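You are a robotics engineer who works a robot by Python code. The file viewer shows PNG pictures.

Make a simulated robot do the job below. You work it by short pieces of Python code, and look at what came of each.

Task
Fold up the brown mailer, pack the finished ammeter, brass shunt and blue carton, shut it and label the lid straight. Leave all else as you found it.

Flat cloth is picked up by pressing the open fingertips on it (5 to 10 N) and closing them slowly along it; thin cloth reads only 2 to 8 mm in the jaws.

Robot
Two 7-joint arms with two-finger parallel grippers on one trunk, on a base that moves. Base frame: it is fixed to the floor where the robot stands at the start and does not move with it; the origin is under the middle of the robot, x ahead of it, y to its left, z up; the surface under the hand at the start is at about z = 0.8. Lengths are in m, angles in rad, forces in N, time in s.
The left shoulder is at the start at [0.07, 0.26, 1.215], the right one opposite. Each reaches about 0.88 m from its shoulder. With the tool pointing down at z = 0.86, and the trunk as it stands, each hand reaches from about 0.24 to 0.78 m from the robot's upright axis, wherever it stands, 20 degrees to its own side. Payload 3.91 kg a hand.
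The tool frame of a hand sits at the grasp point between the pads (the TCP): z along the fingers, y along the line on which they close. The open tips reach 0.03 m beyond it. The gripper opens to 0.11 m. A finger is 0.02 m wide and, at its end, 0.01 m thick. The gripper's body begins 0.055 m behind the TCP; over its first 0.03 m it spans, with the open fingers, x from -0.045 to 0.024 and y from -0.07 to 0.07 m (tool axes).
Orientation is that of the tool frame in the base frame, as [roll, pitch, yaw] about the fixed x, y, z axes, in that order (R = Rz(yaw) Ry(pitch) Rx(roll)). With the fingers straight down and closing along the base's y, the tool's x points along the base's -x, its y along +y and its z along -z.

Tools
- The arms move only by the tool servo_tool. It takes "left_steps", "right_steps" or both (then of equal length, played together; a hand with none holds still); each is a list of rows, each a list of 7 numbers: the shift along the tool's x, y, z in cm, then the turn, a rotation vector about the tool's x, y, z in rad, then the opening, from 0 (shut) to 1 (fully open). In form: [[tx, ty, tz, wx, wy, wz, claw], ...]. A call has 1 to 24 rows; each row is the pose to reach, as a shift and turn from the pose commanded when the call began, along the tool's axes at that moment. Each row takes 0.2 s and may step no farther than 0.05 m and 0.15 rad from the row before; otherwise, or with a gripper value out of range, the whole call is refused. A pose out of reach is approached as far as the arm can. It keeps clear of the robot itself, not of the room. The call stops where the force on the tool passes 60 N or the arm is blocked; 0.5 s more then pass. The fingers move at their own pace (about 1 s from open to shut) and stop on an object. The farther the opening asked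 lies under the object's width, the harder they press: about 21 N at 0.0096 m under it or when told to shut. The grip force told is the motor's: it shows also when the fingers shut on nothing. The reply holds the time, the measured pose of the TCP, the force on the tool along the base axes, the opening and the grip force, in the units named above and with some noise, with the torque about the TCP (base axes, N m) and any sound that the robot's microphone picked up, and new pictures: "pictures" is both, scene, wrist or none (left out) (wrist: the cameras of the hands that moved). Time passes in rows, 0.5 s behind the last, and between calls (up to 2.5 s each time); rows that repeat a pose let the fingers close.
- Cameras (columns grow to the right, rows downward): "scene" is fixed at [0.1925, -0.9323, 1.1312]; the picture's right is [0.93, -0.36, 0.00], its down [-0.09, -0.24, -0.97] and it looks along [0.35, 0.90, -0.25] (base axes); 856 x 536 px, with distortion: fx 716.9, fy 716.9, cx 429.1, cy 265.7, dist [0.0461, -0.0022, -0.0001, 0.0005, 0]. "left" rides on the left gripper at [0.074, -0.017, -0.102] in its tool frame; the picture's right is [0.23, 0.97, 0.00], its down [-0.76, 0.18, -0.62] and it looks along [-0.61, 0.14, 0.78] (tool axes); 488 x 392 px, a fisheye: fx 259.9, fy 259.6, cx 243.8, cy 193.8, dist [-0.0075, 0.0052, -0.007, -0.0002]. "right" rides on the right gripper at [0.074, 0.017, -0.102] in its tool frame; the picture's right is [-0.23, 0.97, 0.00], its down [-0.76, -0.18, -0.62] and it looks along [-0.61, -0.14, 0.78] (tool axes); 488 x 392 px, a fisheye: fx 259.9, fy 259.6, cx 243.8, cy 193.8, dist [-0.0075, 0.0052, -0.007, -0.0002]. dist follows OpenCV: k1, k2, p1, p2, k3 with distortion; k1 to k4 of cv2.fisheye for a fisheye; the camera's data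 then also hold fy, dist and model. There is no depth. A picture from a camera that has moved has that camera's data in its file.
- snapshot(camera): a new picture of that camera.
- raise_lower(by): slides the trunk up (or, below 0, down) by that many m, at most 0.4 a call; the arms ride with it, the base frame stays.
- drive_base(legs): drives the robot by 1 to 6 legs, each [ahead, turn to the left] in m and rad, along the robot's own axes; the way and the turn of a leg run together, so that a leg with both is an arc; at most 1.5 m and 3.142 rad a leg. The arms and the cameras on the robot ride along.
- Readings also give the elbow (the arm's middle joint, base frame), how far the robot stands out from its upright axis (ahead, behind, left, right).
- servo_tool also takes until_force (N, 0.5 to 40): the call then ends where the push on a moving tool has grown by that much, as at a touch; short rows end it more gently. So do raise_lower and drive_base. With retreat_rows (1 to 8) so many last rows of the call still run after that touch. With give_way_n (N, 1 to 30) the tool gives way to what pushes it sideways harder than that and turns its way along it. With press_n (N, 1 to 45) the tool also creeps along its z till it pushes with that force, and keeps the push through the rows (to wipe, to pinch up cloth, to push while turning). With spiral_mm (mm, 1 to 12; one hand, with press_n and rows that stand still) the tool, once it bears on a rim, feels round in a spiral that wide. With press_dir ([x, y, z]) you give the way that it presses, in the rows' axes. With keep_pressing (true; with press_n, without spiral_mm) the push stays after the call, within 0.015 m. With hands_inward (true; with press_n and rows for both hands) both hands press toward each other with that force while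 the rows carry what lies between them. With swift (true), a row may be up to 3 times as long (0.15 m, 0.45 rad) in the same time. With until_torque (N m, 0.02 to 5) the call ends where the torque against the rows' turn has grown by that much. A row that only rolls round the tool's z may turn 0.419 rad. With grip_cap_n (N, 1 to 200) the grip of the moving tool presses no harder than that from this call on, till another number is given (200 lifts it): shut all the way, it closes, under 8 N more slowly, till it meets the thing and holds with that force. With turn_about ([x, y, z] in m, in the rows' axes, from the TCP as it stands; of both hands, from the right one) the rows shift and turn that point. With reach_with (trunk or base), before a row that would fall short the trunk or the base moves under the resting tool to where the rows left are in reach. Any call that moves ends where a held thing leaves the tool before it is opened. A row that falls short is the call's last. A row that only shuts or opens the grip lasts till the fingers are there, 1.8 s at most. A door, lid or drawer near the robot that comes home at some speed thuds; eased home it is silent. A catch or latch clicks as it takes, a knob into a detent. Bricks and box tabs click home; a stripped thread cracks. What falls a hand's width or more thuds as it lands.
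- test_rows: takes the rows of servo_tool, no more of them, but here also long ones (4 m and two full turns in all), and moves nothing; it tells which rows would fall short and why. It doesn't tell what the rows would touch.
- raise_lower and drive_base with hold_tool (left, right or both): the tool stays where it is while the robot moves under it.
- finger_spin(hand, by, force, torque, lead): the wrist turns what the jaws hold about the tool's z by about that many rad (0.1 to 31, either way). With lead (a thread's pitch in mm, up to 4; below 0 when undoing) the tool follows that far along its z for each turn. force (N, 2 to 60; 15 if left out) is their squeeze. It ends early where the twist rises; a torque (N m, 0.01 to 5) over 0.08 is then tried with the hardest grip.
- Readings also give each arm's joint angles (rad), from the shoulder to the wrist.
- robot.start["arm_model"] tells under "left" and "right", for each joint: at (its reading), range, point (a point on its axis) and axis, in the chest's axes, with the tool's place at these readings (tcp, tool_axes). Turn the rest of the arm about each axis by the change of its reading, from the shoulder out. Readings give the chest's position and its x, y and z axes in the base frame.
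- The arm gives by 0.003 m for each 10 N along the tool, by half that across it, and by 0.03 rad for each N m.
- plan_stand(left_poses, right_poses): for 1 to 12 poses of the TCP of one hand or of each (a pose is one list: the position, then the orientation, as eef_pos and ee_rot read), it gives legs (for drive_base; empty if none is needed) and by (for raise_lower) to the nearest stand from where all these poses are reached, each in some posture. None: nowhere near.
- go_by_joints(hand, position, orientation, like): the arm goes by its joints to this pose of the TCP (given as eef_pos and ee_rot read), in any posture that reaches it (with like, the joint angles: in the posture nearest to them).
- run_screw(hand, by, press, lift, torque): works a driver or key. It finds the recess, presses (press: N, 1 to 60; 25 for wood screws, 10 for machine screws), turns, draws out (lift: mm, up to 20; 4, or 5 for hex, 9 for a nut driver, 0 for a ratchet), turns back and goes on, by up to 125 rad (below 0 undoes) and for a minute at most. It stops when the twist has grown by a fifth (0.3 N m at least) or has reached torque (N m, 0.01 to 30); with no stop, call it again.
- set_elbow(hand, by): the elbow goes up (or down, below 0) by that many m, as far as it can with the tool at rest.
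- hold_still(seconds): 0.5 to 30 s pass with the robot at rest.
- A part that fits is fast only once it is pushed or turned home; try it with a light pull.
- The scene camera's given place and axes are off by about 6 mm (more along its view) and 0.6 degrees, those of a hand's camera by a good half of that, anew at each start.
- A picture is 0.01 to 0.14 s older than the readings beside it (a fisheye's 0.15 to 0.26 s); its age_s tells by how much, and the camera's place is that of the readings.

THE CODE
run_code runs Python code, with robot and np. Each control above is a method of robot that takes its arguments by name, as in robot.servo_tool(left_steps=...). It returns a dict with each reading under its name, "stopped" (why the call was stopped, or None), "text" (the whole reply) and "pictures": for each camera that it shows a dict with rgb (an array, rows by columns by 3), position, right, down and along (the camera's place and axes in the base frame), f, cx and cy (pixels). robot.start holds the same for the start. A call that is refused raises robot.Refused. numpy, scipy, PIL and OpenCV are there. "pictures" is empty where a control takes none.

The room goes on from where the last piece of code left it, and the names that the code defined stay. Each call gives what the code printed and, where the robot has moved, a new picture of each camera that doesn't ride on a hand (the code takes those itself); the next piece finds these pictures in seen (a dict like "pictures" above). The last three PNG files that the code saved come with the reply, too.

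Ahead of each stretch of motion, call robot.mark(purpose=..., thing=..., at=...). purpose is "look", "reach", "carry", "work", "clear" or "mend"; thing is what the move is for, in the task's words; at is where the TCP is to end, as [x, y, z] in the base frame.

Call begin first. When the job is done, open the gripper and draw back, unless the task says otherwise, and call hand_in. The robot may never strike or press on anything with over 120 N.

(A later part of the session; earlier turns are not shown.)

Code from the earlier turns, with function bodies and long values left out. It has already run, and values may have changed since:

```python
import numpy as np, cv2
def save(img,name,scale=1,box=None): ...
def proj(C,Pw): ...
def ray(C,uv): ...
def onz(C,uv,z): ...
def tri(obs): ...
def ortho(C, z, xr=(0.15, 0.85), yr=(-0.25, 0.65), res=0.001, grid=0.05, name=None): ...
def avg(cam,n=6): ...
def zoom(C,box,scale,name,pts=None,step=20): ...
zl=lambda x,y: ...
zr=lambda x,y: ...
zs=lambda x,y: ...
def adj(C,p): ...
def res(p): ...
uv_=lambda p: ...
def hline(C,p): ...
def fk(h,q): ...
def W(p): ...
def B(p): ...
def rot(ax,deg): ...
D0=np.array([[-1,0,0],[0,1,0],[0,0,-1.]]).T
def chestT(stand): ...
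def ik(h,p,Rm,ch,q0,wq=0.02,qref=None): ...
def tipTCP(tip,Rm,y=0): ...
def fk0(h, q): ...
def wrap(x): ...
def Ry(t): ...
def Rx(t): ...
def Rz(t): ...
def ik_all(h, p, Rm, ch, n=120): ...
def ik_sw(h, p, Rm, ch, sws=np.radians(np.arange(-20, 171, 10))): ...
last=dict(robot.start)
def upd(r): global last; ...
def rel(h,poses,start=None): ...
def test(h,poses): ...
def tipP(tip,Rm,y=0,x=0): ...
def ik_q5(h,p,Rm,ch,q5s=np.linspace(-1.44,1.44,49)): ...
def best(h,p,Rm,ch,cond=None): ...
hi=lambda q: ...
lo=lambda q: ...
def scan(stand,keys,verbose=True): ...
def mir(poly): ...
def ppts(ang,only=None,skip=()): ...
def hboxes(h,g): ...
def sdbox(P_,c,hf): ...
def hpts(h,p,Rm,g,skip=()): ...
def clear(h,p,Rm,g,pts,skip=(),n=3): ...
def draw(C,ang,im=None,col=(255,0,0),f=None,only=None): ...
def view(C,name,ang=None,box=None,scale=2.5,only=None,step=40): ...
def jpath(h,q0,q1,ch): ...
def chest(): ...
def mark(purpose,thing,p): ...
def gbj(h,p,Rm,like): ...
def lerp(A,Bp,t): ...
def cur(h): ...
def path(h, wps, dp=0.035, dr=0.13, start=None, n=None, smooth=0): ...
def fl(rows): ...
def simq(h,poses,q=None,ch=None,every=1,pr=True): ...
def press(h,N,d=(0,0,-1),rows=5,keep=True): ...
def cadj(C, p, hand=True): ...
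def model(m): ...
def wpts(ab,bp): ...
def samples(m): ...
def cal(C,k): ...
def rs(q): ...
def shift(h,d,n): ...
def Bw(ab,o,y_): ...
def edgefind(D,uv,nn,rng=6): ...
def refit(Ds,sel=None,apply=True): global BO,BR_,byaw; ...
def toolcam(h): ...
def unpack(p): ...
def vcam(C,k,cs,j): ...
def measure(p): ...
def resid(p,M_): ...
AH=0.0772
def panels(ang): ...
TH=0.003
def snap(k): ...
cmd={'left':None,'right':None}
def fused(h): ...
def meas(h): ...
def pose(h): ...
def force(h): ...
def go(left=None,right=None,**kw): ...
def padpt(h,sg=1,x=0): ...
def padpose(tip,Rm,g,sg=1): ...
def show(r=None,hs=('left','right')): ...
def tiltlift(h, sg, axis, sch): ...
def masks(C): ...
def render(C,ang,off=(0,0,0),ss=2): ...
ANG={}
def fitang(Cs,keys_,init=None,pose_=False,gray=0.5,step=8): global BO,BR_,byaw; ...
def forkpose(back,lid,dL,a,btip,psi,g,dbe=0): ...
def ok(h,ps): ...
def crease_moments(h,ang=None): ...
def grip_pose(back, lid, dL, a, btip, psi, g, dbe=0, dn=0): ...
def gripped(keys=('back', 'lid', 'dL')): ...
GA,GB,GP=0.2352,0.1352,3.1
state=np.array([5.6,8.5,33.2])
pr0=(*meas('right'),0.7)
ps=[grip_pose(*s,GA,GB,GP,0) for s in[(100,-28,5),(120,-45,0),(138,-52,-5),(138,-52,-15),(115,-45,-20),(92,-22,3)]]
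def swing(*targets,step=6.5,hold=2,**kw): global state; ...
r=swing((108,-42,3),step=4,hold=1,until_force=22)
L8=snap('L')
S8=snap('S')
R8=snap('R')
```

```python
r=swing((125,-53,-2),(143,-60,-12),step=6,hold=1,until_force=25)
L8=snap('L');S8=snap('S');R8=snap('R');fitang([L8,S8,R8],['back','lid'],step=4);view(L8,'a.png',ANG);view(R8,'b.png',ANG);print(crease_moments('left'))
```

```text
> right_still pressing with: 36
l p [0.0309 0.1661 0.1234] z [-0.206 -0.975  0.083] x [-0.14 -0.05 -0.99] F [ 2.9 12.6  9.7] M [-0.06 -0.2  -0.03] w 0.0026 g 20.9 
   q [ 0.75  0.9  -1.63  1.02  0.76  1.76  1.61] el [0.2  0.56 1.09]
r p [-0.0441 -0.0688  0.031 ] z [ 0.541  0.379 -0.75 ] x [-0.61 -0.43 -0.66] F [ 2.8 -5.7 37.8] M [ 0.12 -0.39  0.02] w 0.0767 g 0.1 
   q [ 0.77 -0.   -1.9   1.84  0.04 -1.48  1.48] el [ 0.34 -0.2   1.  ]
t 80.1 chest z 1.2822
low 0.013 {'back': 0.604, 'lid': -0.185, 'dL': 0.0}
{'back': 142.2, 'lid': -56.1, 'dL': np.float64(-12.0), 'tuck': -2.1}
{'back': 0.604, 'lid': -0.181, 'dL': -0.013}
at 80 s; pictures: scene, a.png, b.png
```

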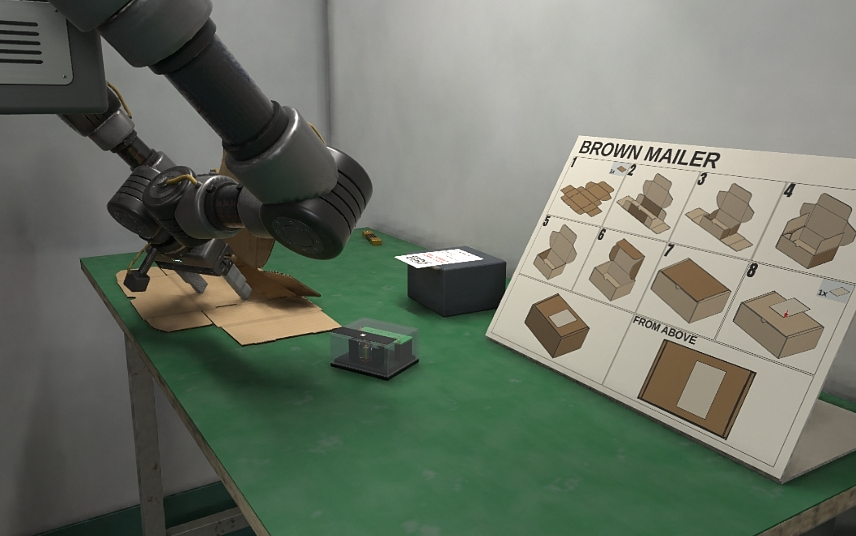

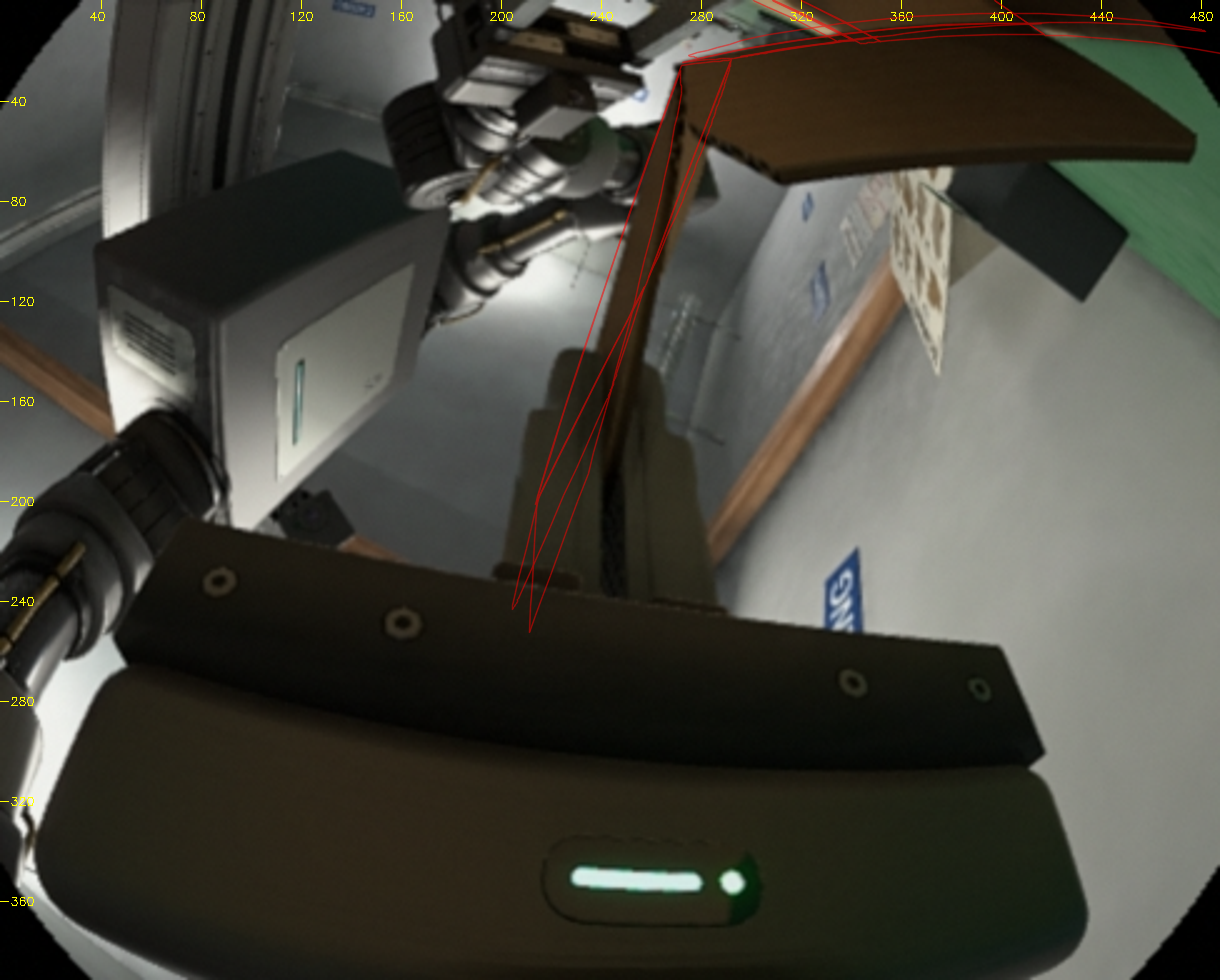

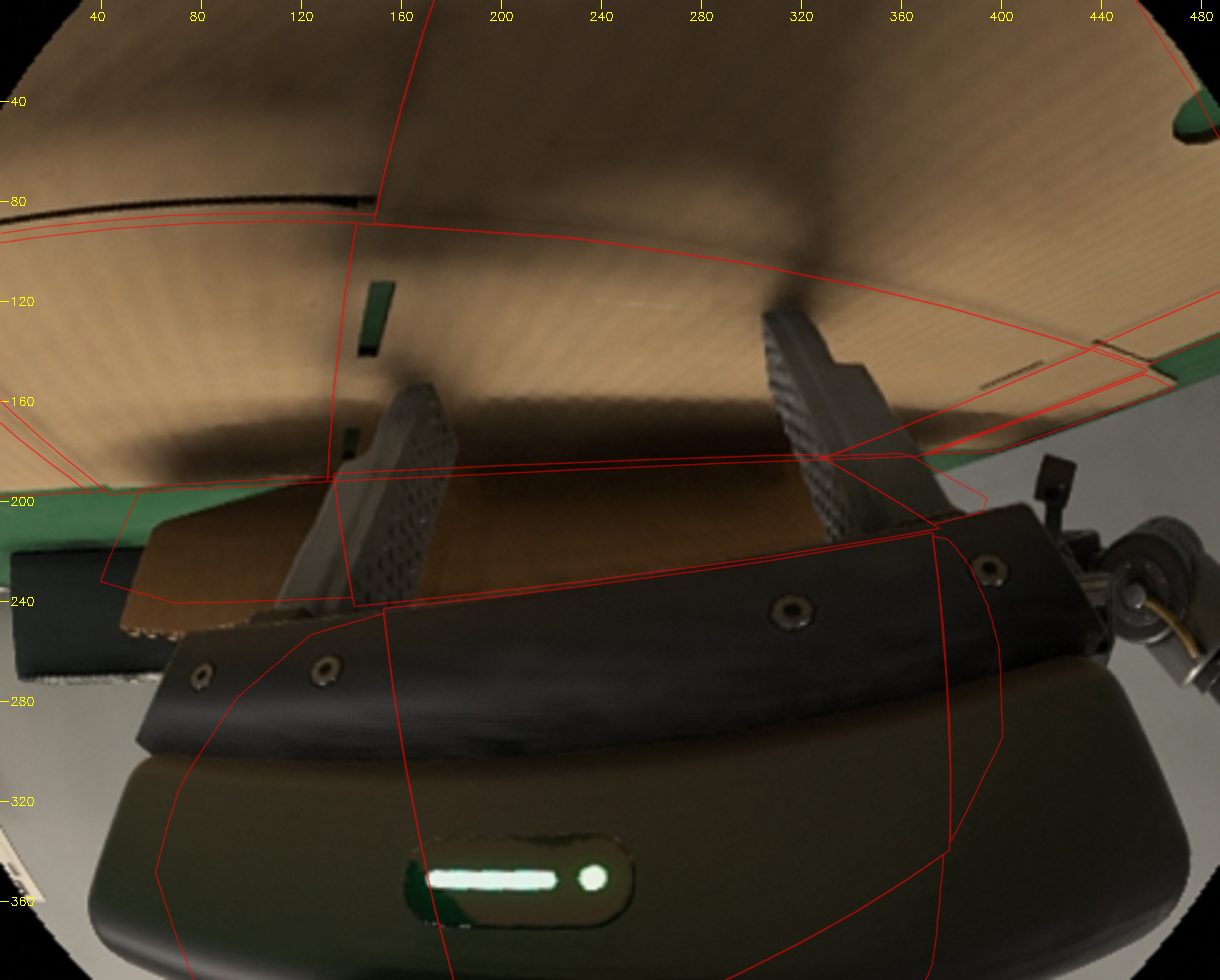

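```python
r=swing((118,-48,-14),(88,-28,2),step=7,hold=1)
c=cur('left');mark('clear','brown mailer',c[0])
r=go(left=[(c[0],c[1],0.4),(c[0],c[1],0.85),(c[0],c[1],0.85),(c[0],c[1],0.85)]);show(r,['left'])
L8=snap('L');S8=snap('S');R8=snap('R');fitang([L8,S8,R8],['back','lid','dL','eBL','eBR'],dict(back=85,lid=-22,dL=5,eBL=-8,eBR=-8),step=6);view(L8,'a.png',ANG);view(R8,'b.png',ANG);view(S8,'c.png',ANG,(100,60,520,380),3)
```

```text
> right_still pressing with: 36
l p [0.1124 0.1663 0.1489] z [ 0.052 -0.998  0.033] x [-0.51 -0.06 -0.86] F [ 1.1 10.9  7.6] M [-0.19  0.15 -0.1 ] w 0.0026 g 20.6 
   q [ 0.88  0.93 -1.64  1.06  0.48  1.48  1.84] el [0.22 0.56 1.12]
r p [-0.044  -0.0691  0.0312] z [ 0.543  0.375 -0.751] x [-0.62 -0.43 -0.66] F [ 2.7 -5.4 37.6] M [ 0.08 -0.46 -0.21] w 0.0767 g 0.0 
   q [ 0.76 -0.   -1.9   1.84  0.04 -1.49  1.48] el [ 0.34 -0.2   1.  ]
t 82.4 chest z 1.2822
low 0.017 {'back': 0.05, 'lid': -0.021, 'dL': 0.058}
  > right_still pressing with: 36
l p [0.1118 0.1654 0.1497] z [ 0.05  -0.998  0.03 ] x [-0.51 -0.05 -0.86] F [ 0.5  0.3 -0.8] M [ 0.02 -0.    0.02] w 0.0933 g 0.3 
   q [ 0.88  0.93 -1.64  1.06  0.48  1.48  1.84] el [0.22 0.57 1.12]
t 85.1 chest z 1.283
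{'back': 69.4, 'lid': -24.0, 'dL': 5.7, 'tuck': -2.1, 'eBL': -0.3, 'eBR': -1.0}
at 85 s; pictures: scene, a.png, b.png, c.png
```

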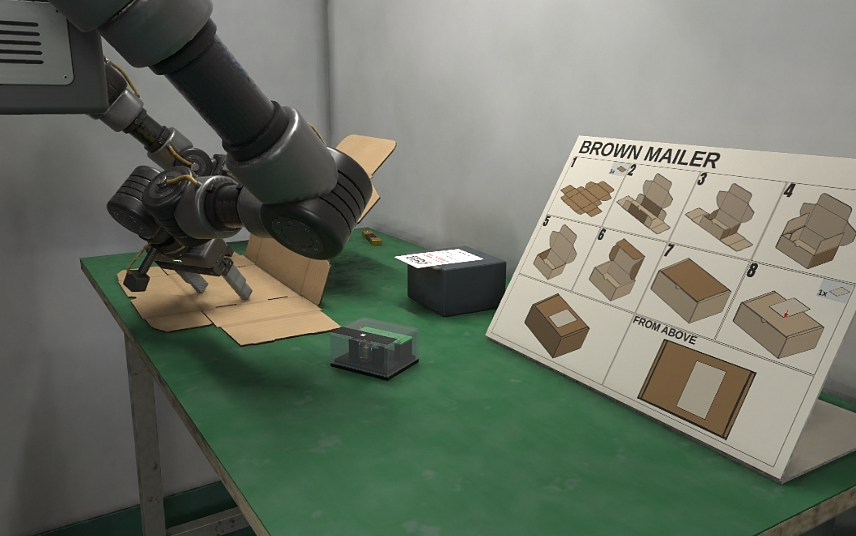

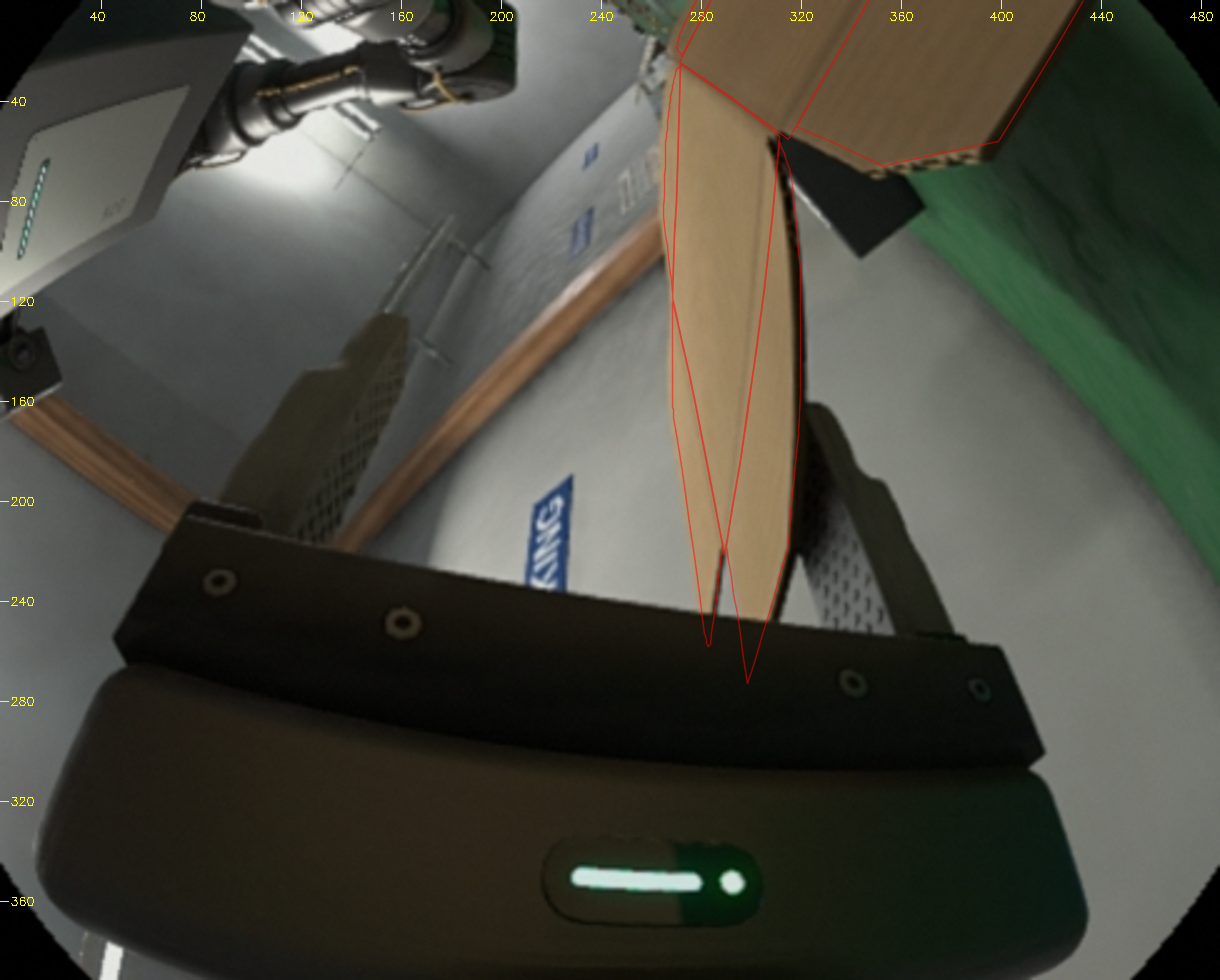

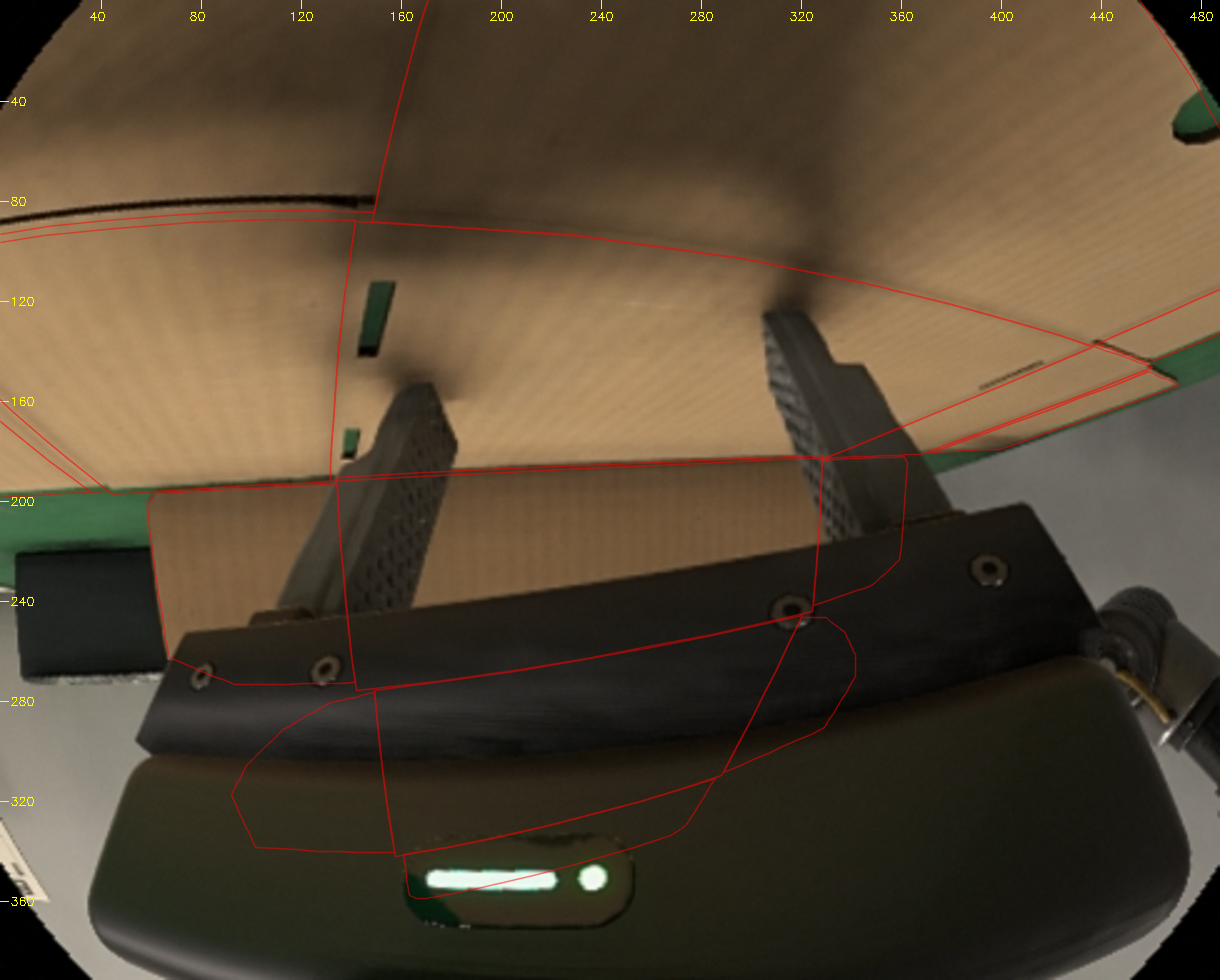

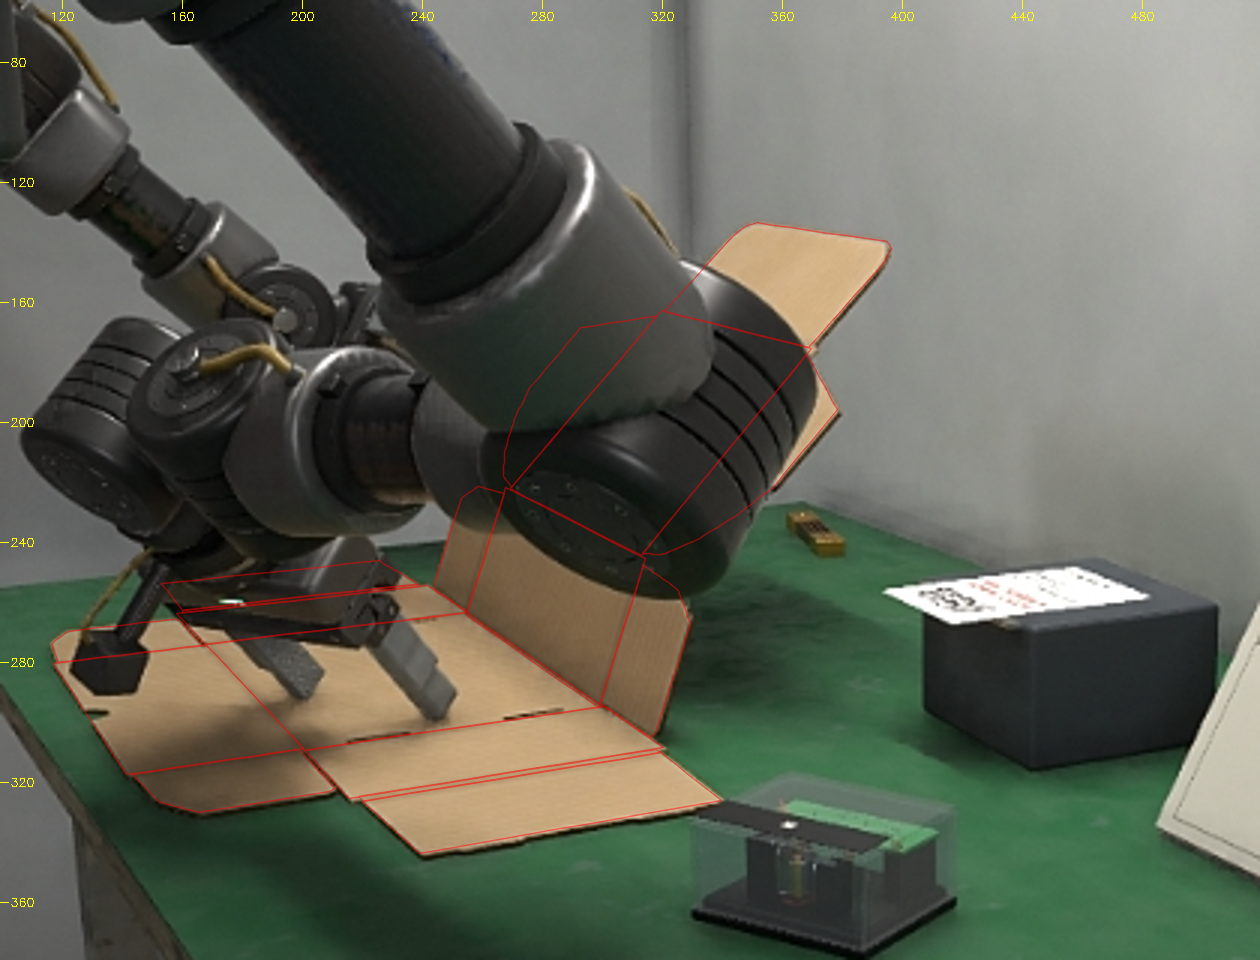

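```python
RmH2=rot('a',25)@D0; pH2=tipP([0.036,-0.062,TH],RmH2,y=-0.0105)
RmF=rot('b',-3.6)@rot('c',-90)@D0; gF=0.72; bF=0.05
def frontpose(th,d,g,be=3.6,ex=0):
    Rm=rot('b',-be)@rot('c',-90)@D0;t=np.radians(th)
    tip=np.array([-AH,bF,TH/2])+d*np.array([-np.cos(t),0,np.sin(t)])+TH/2*np.array([-np.sin(t),0,-np.cos(t)])+[ex,0,0]
    return padpose(tip,Rm,g,-1)
dz=0.10;ch=(chest()[0]+[0,0,dz],chest()[1])
cl=cur('left');w1=(cl[0]-0.065*cl[1][:,2],cl[1],0.85)
w1u=(w1[0]+[0,0,dz],w1[1],0.85)
preF=padpose([-0.1625,bF,0.012],RmF,gF,-1)
lw=[(np.array([0.02,0.2,0.2]),lerp(w1u,preF,0.35)[1],0.8),(np.array([-0.1,0.09,0.13]),lerp(w1u,preF,0.9)[1],gF),preF]
ql=simq('left',[w1],pr=False)[-1]
pl_=path('left',lw,start=w1u,smooth=1,dp=0.04,dr=0.14);print(len(pl_));qs=simq('left',pl_,q=ql,ch=ch,every=3)
pf=[frontpose(t,0.082,gF) for t in(0,20,40,65)]+[frontpose(t,0.064,0.42) for t in(90,120,150)]
qs=simq('left',pf,q=qs[-1],ch=ch)
cr=cur('right');cru=(cr[0]+[0,0,dz],cr[1],0.7)
pr_=path('right',[(pH2+[0,0,0.05],RmH2,0.05),(pH2+[0,0,0.003],RmH2,0)],start=cru,smooth=1);qs=simq('right',pr_,ch=ch,every=2)
for t in(0,60,100,125,150):
    pts=ppts(dict(ANG,front=t,eFL=-35*(t>120),eFR=-35*(t>120)),skip=('base',));print(t,clear('right',pH2,RmH2,0,pts,n=2))
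for p_ in pf: print(clear('left',*p_,{'R':hpts('right',pH2,RmH2,0),**ppts(ANG,only=('back','lid','eBL'))},n=1))
```

```text
14
   2 e0.000 [ 1.36  1.   -2.54  1.22  0.68  1.25  1.63] el [0.23 0.59 1.31]
   5 e0.000 [ 1.62  1.1  -2.54  1.7  -0.25  0.71  0.86] el [0.21 0.61 1.37]
   8 e0.000 [ 1.63  1.05 -2.54  2.06 -0.41  0.04  0.84] el [0.22 0.6  1.37]
   11 e0.000 [ 1.43  0.71 -2.54  2.26 -0.51 -0.66  1.11] el [0.32 0.52 1.32]
   13 e0.000 [ 1.23  0.46 -2.54  2.13 -0.6  -0.85  1.32] el [0.35 0.44 1.24]
   0 e0.000 [ 1.21  0.46 -2.53  2.08 -0.57 -0.83  1.27] el [0.35 0.44 1.24]
   1 e0.000 [ 1.28  0.46 -2.53  2.17 -0.65 -0.83  1.36] el [0.36 0.44 1.26]
   2 e0.000 [ 1.35  0.45 -2.52  2.22 -0.71 -0.79  1.43] el [0.37 0.44 1.28]
   3 e0.000 [ 1.44  0.45 -2.5   2.22 -0.74 -0.7   1.46] el [0.38 0.44 1.32]
   4 e0.000 [ 1.44  0.45 -2.49  2.15 -0.71 -0.64  1.4 ] el [0.37 0.44 1.31]
   5 e0.000 [ 1.45  0.45 -2.47  2.05 -0.7  -0.55  1.33] el [0.38 0.44 1.32]
   6 e0.000 [ 1.41  0.43 -2.46  1.92 -0.66 -0.49  1.26] el [0.38 0.43 1.3 ]
   1 e0.000 [ 0.46  0.05 -1.44  1.78 -0.1  -1.4   1.27] el [ 0.26 -0.23  1.05]
   3 e0.000 [ 0.2  -0.07 -0.98  1.7  -0.29 -1.39  1.1 ] el [ 0.18 -0.2   1.02]
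   5 e0.000 [ 0.09 -0.25 -0.61  1.58 -0.43 -1.42  0.99] el [ 0.14 -0.14  1.02]
   7 e0.000 [ 0.11 -0.37 -0.33  1.39 -0.55 -1.42  0.99] el [ 0.15 -0.1   1.04]
   8 e0.000 [ 0.14 -0.33 -0.37  1.29 -0.51 -1.3   1.  ] el [ 0.15 -0.11  1.04]
0 [(0.0201, 'aux', 'back'), (0.0201, 'aux', 'eBR')]
60 [(0.0201, 'aux', 'back'), (0.0201, 'aux', 'eBR')]
100 [(0.0201, 'aux', 'back'), (0.0201, 'aux', 'eBR')]
125 [(0.0201, 'aux', 'back'), (0.0201, 'aux', 'eBR')]
150 [(0.0201, 'aux', 'back'), (0.0201, 'aux', 'eBR')]
[(0.0822, 'aux', 'R')]
[(0.0789, 'body', 'R')]
[(0.0751, 'body', 'R')]
[(0.0698, 'fin+', 'R')]
[(0.0598, 'aux', 'R')]
[(0.0419, 'aux', 'R')]
[(0.0298, 'aux', 'R')]
at 85 s; pictures: none, as the robot has not moved
```

```python
cl=cur('left');w1=(cl[0]-0.065*cl[1][:,2]+[0,0,0.005],cl[1],0.85)
ps=path('left',[w1],dp=0.03)
if ok('left',ps):
    mark('clear','brown mailer',w1[0]+[0,0,0.1])
    r=go(left=ps)
    r=upd(robot.raise_lower(by=0.10));cmd['left']=cmd['right']=None;show(r)
L8=snap('L');S8=snap('S');R8=snap('R');fitang([L8,S8,R8],['back','lid','dL'],pose_=True,step=2);view(L8,'a.png',ANG);view(R8,'b.png',ANG)
pr_=path('right',[(pH2+[0,0,0.05],RmH2,0.05),(pH2+[0,0,0.004],RmH2,0)],smooth=1)
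preF=padpose([-0.163,bF,0.012],RmF,gF,-1);c=cur('left')
lw=[(np.array([0.02,0.2,0.2]),lerp(c,preF,0.35)[1],0.8),(np.array([-0.1,0.09,0.13]),lerp(c,preF,0.9)[1],gF),preF]
pl_=path('left',lw,smooth=1,dp=0.04,dr=0.14)
print(ok('right',pr_),ok('left',pl_))
```

```text
l p [0.1126 0.2274 0.2446] z [ 0.059 -0.998  0.038] x [-0.51 -0.06 -0.86] F [-0.3 -0.5 -0.2] M [-0.03 -0.    0.05] w 0.0934 g 0.0 
   q [ 0.82  0.91 -1.47  0.83  0.37  1.7   1.8 ] el [0.22 0.56 1.21]
r p [-0.0424 -0.0693  0.1172] z [ 0.528  0.37  -0.765] x [-0.62 -0.44 -0.64] F [ 0.3 -0.  -0.7] M [-0.03  0.01  0.02] w 0.0768 g 0.1 
   q [ 0.74  0.   -1.89  1.81  0.02 -1.46  1.47] el [ 0.34 -0.2   1.1 ]
t 88.6 chest z 1.3819
pose shift mm/deg [ 0.5 -0.8] 0.13
{'back': 46.7, 'lid': -20.8, 'dL': 10.7, 'tuck': -2.1, 'eBL': -0.3, 'eBR': -1.0}
True True
at 89 s; pictures: scene, a.png, b.png
```

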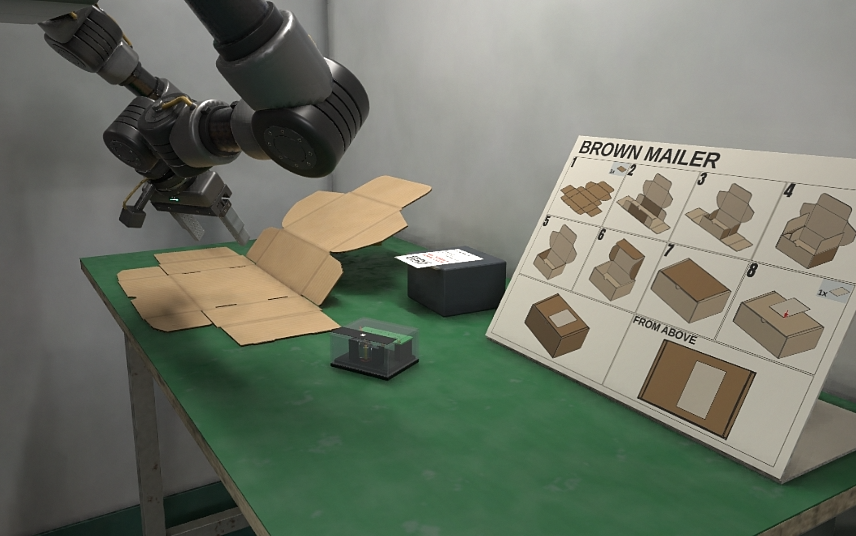

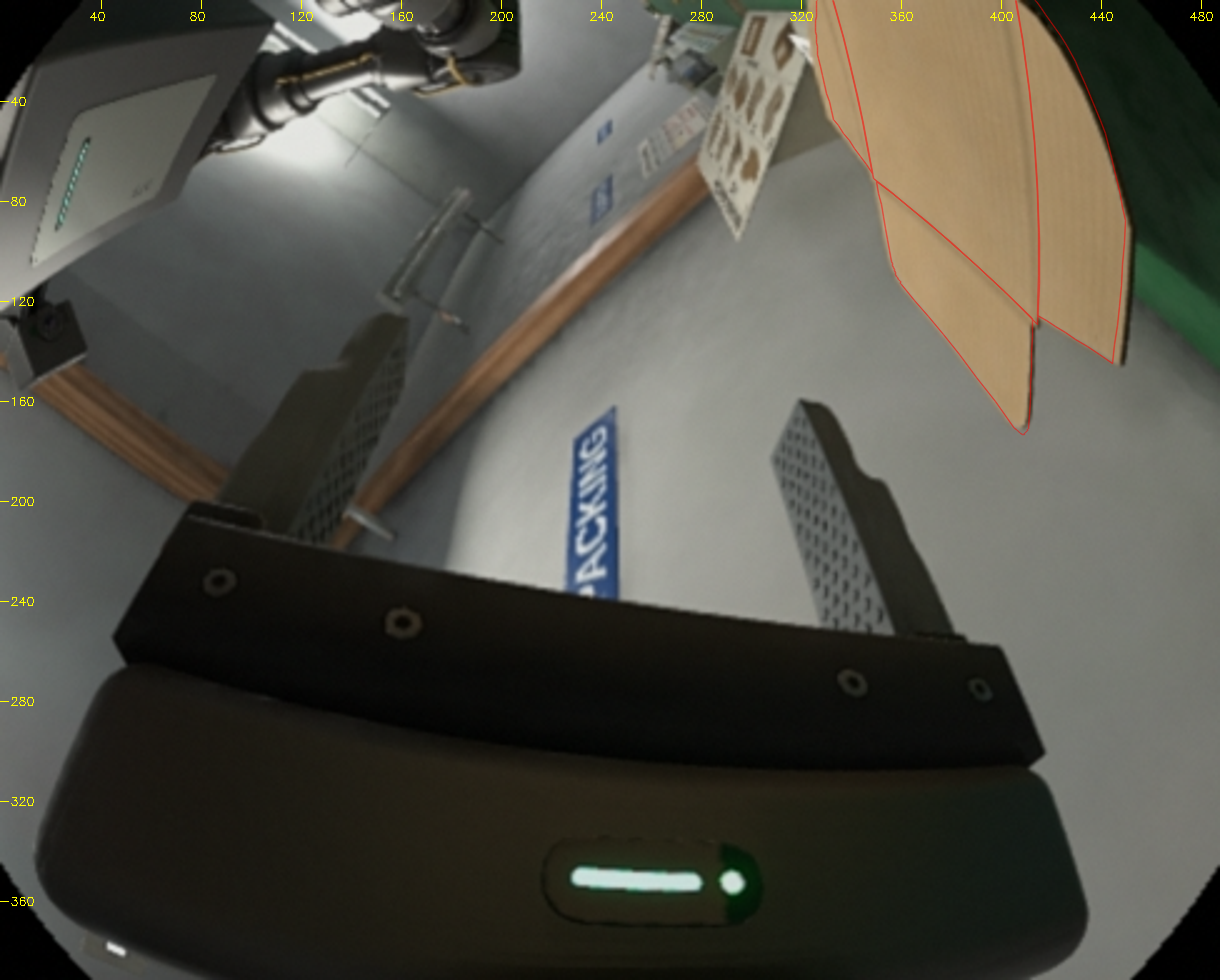

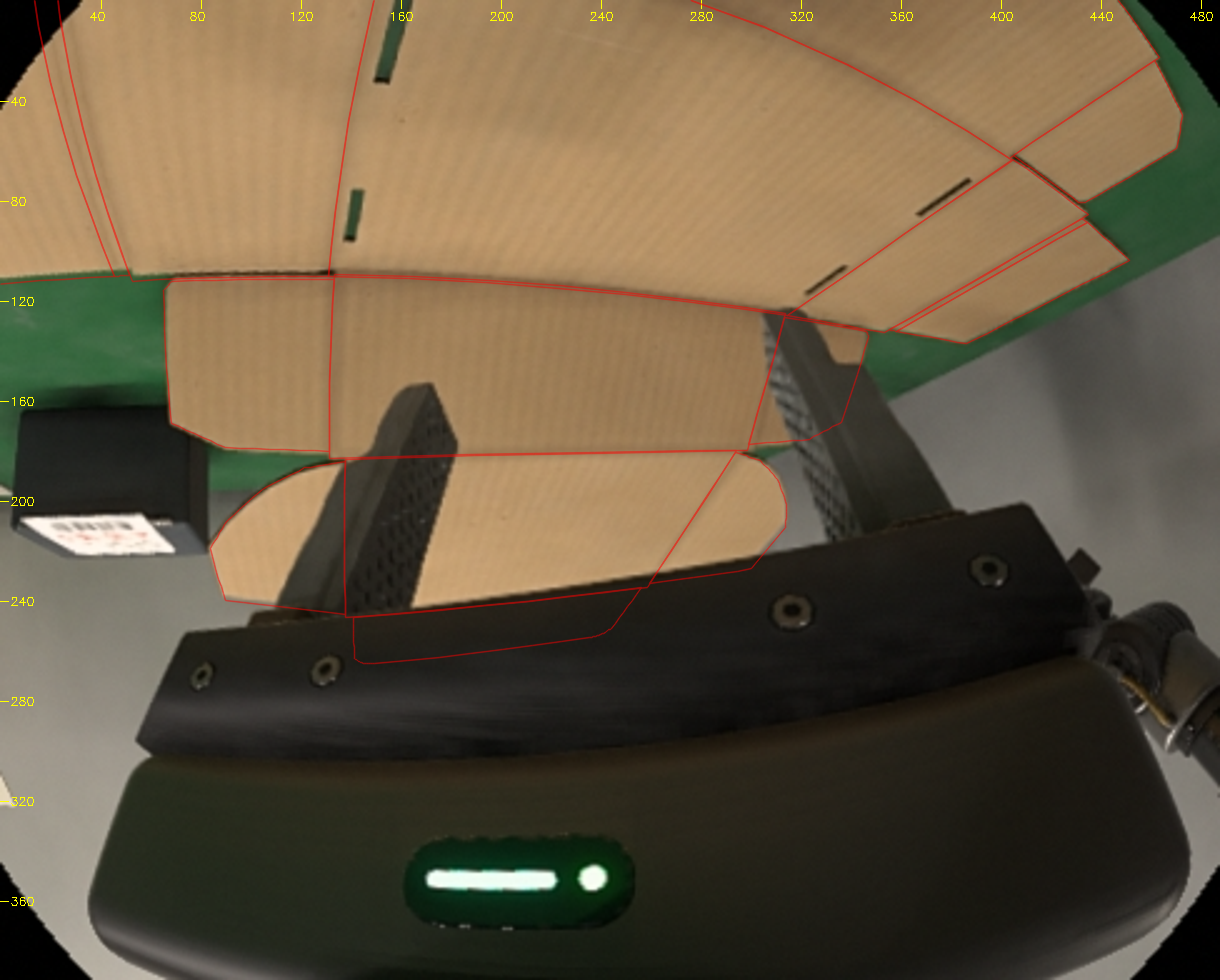

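```python
pH2=tipP([0.042,-0.062,TH],RmH2,y=-0.0105)
n=len(pl_)
pr_=path('right',[(pH2+[0,0,0.05],RmH2,0.05),(pH2+[0,0,0.003],RmH2,0)],smooth=1,n=10)
mind=min(clear('left',*pl_[i],{'R':hpts('right',*pr_[min(i,9)]),**ppts(ANG,skip=('base','front'))},n=1)[0][0] for i in range(n));print(mind)
if mind>0.008 and ok('right',pr_) and ok('left',pl_):
    mark('reach','brown mailer',preF[0])
    r=go(pl_,pr_);show(r)
    mark('work','brown mailer',pH2)
    r=press('right',36,rows=5);show(r,['right'])
L8=snap('L');S8=snap('S');R8=snap('R');fitang([L8,S8,R8],['back','lid'],step=2);refit([L8,R8,S8][:2],sel=lambda ab:ab[:,0]<0.075);view(L8,'a.png',ANG);view(R8,'b.png',ANG);print(padpt('left',-1))
```

```text
0.0541
l p [-0.1274  0.0502  0.0461] z [ 0.061  0.007 -0.998] x [0.   1.   0.01] F [-0.6  0.2 -0.5] M [-0.02  0.02 -0.01] w 0.0785 g 0.0 
   q [ 1.04  0.62 -2.18  2.14 -0.91 -0.9   1.27] el [0.3  0.49 1.21]
r p [ 0.0418 -0.0651  0.0391] z [ 0.     0.419 -0.908] x [-1. -0. -0.] F [-0.3 -0.6 -0.1] M [0.   0.01 0.01] w 0.0 g 16.2 
   q [ 0.44 -0.12 -0.79  1.19 -0.99 -0.98  1.88] el [ 0.26 -0.17  1.06]
t 94.1 chest z 1.3823
  > right_still pressing with: 36
r p [ 0.0422 -0.0652  0.0314] z [ 0.007  0.43  -0.903] x [-1.   -0.   -0.01] F [-2.5 -6.4 35.3] M [ 0.02  0.15 -0.01] w 0.0 g 16.6 
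   q [ 0.44 -0.12 -0.81  1.16 -0.93 -0.94  1.83] el [ 0.26 -0.17  1.05]
t 95.3 chest z 1.3828
{'back': 48.6, 'lid': -24.1, 'dL': 10.7, 'tuck': -2.1, 'eBL': -0.3, 'eBR': -1.0}
refit [6, 27] cost 4.8 shift [-0.0015 -0.0018] yaw -0.45
[-0.1669  0.0496  0.0142]
at 95 s; pictures: scene, a.png, b.png
```

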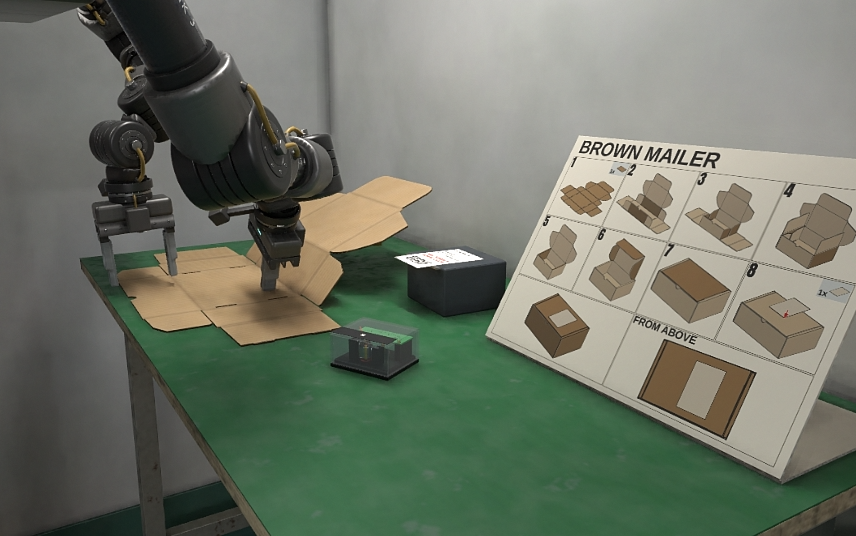

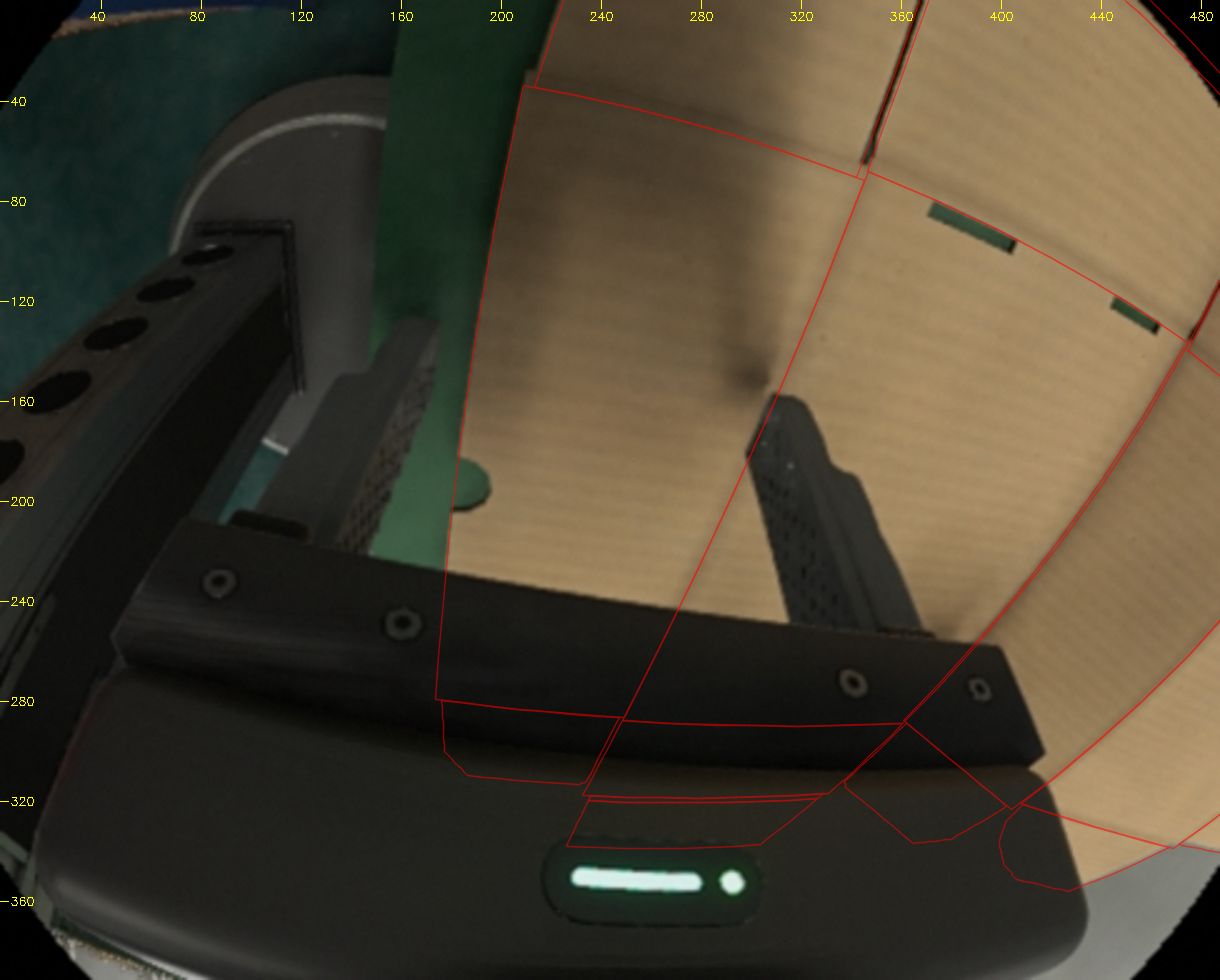

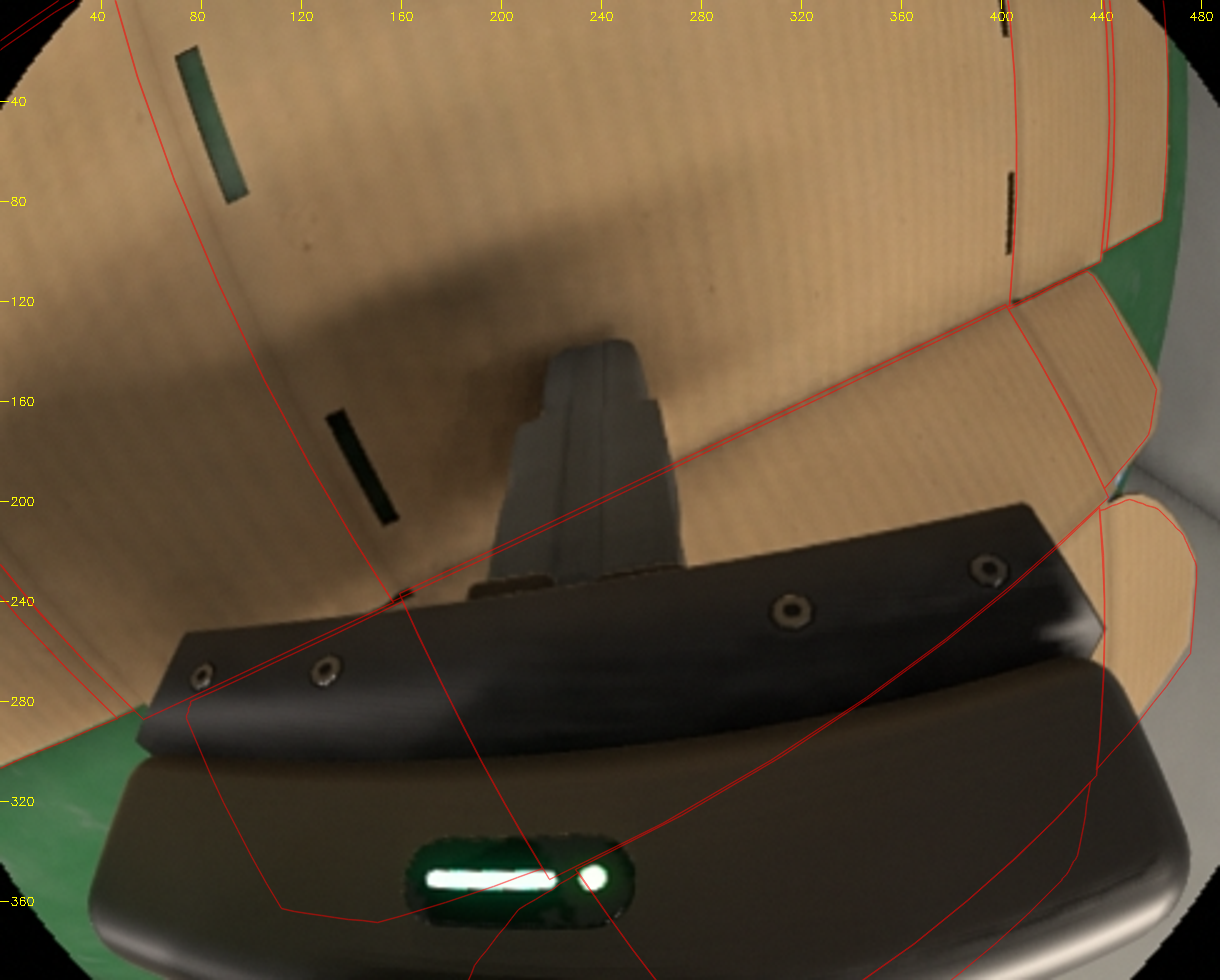

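```python
def catch_edge(h,sg,pp,cap=3.0):
    # set the tip on the bench before the edge, then let the jaws bring the pad against it
    mark('reach','brown mailer',pp[0])
    r=go(**{h:path(h,[(pp[0]+[0,0,0.002],pp[1],pp[2])],dp=0.012)})
    r=go(**{h:shift(h,[0,0,-0.005],7)},until_force=2.0);print('down',r['stopped'] is not None,padpt(h,sg),force(h).round(1))
    c=cur(h);c=(c[0]+[0,0,max(0,force(h)[2]-0.5)*0.0003],c[1],0.0)
    r=go(**{h:[c]*2},grip_cap_n=cap);show(r,[h]);print(padpt(h,sg));return r
r=catch_edge('left',-1,padpose([-0.163,bF,0.0008],RmF,gF,-1))
view(snap('L'),'a.png',ANG,(120,80,260,220),6)
```

```text
down True [-0.164   0.049   0.0012] [ 0.4 -0.1 -0.5]
  > right_still pressing with: 36
l p [-0.1289  0.0482  0.0328] z [ 0.055  0.002 -0.998] x [-0.  1.  0.] F [-4.4  0.3  1.2] M [-0.    0.18  0.  ] w 0.0621 g 2.0 
   q [ 1.    0.63 -2.17  2.09 -0.85 -0.88  1.18] el [0.29 0.49 1.2 ]
t 104.0 chest z 1.382
[-0.1588  0.0483  0.0011]
at 104 s; pictures: scene, a.png
```

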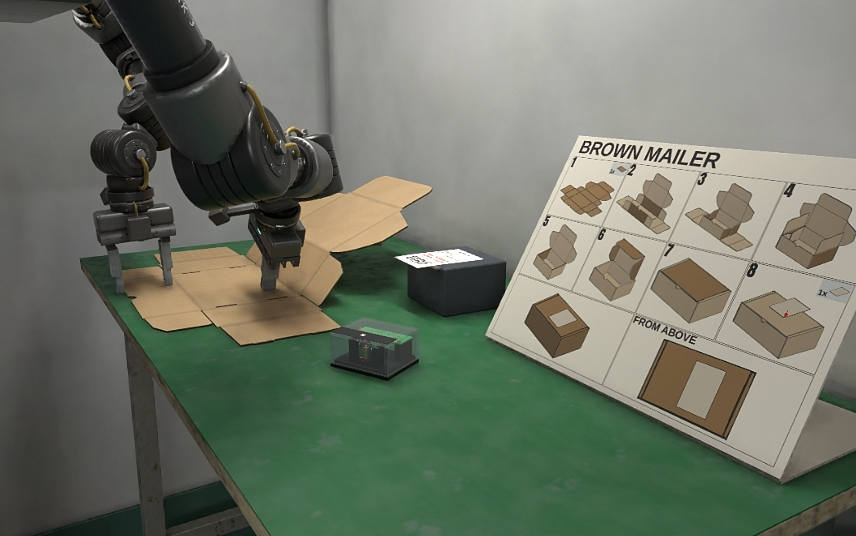

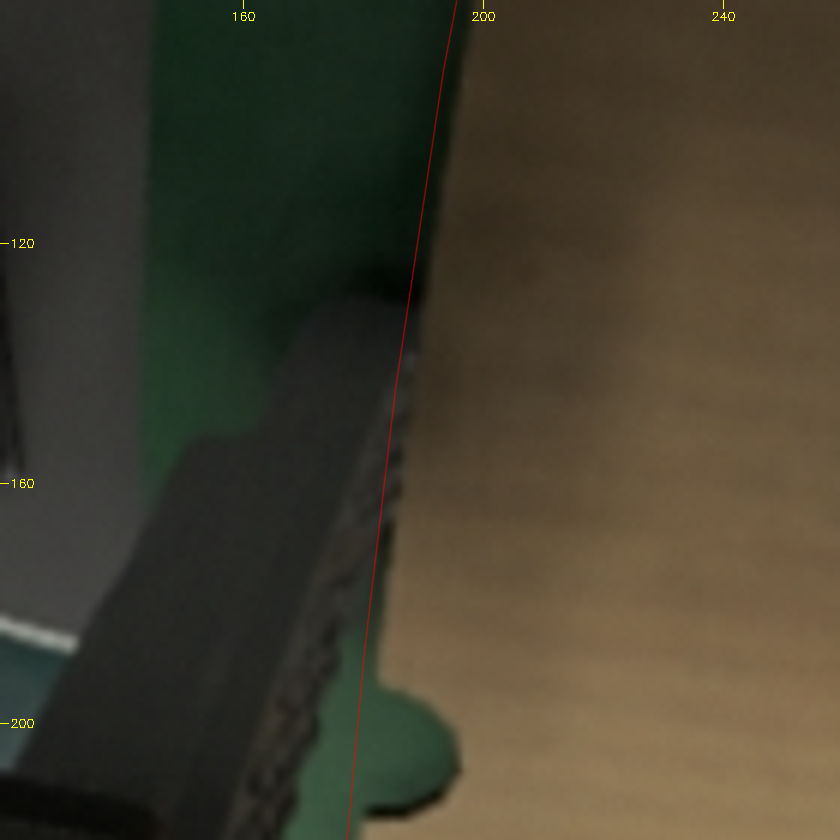

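```python
def arc_rows(h,sg,hinge,axis,sch,seat=0.0018):
    # the pad's tip rides with the panel's edge; sch: (fold angle, extra tilt, extra push in mm)
    c=cur(h);off=np.array([0,sg*(last[h+'_width']/2+0.0006),0.03]);t0=c[0]+c[1]@off;hinge=np.array(hinge,float);axis=np.array(axis,float)
    out=[(c[0]+[0,0,-seat*0.6],c[1],0.0),(c[0]+[0,0,-seat],c[1],0.0),(c[0]+[0,0,-seat],c[1],0.0)] if seat else []
    inw=np.cross(axis,[0,0,1.])
    for th,be,ex in sch:
        Rm=rot(axis,-be)@c[1];d=t0-hinge;t=hinge+rot(axis,th)@d+inw*ex/1000
        out.append((t-Rm@off,Rm,0.0))
    return out
ps=arc_rows('left',-1,[-AH,0,TH/2],[0,1,0],[(0,0,0),(1.5,0,.2),(4,1,.4),(8,3,.7),(13,6,1),(19,10,1.4),(26,14,1.8),(33,18,2.2),(40,22,2.6),(47,25,3)])
print([p_[0].round(3) for p_ in ps[-2:]]);_=simq('left',ps,every=4)
if ok('left',ps):
    mark('work','brown mailer',ps[-1][0])
    r=go(left=ps,grip_cap_n=4);show(r);print(padpt('left',-1))
L8=snap('L');S8=snap('S');fitang([L8,S8],['front'],dict(front=45),step=4);view(L8,'a.png',ANG);view(S8,'b.png',ANG,(80,160,260,340),6)
```

```text
[array([-0.12 ,  0.049,  0.093]), array([-0.115,  0.049,  0.101])]
   3 e0.000 [ 1.01  0.63 -2.17  2.08 -0.85 -0.88  1.18] el [0.29 0.49 1.2 ]
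   7 e0.000 [ 1.01  0.65 -2.18  2.18 -0.85 -1.04  1.21] el [0.28 0.49 1.2 ]
   11 e0.000 [ 1.14  0.44 -2.51  2.32 -0.86 -1.45  1.61] el [0.34 0.43 1.22]
   12 e0.000 [ 1.13  0.47 -2.49  2.34 -0.82 -1.52  1.54] el [0.33 0.44 1.22]
TEST: left hand would fall short: row 11, 12, 13 (row 11: the arm can't take that pose from this posture; short by 0.006 m and 0.035 rad; another posture of the arm reaches the last pose; with reach_with the robot looks for a place from which the rows are in reach)
{'back': 48.6, 'lid': -24.1, 'dL': 10.7, 'tuck': -2.1, 'eBL': -0.3, 'eBR': -1.0, 'front': 1.3}
at 106 s; pictures: scene, a.png, b.png
```

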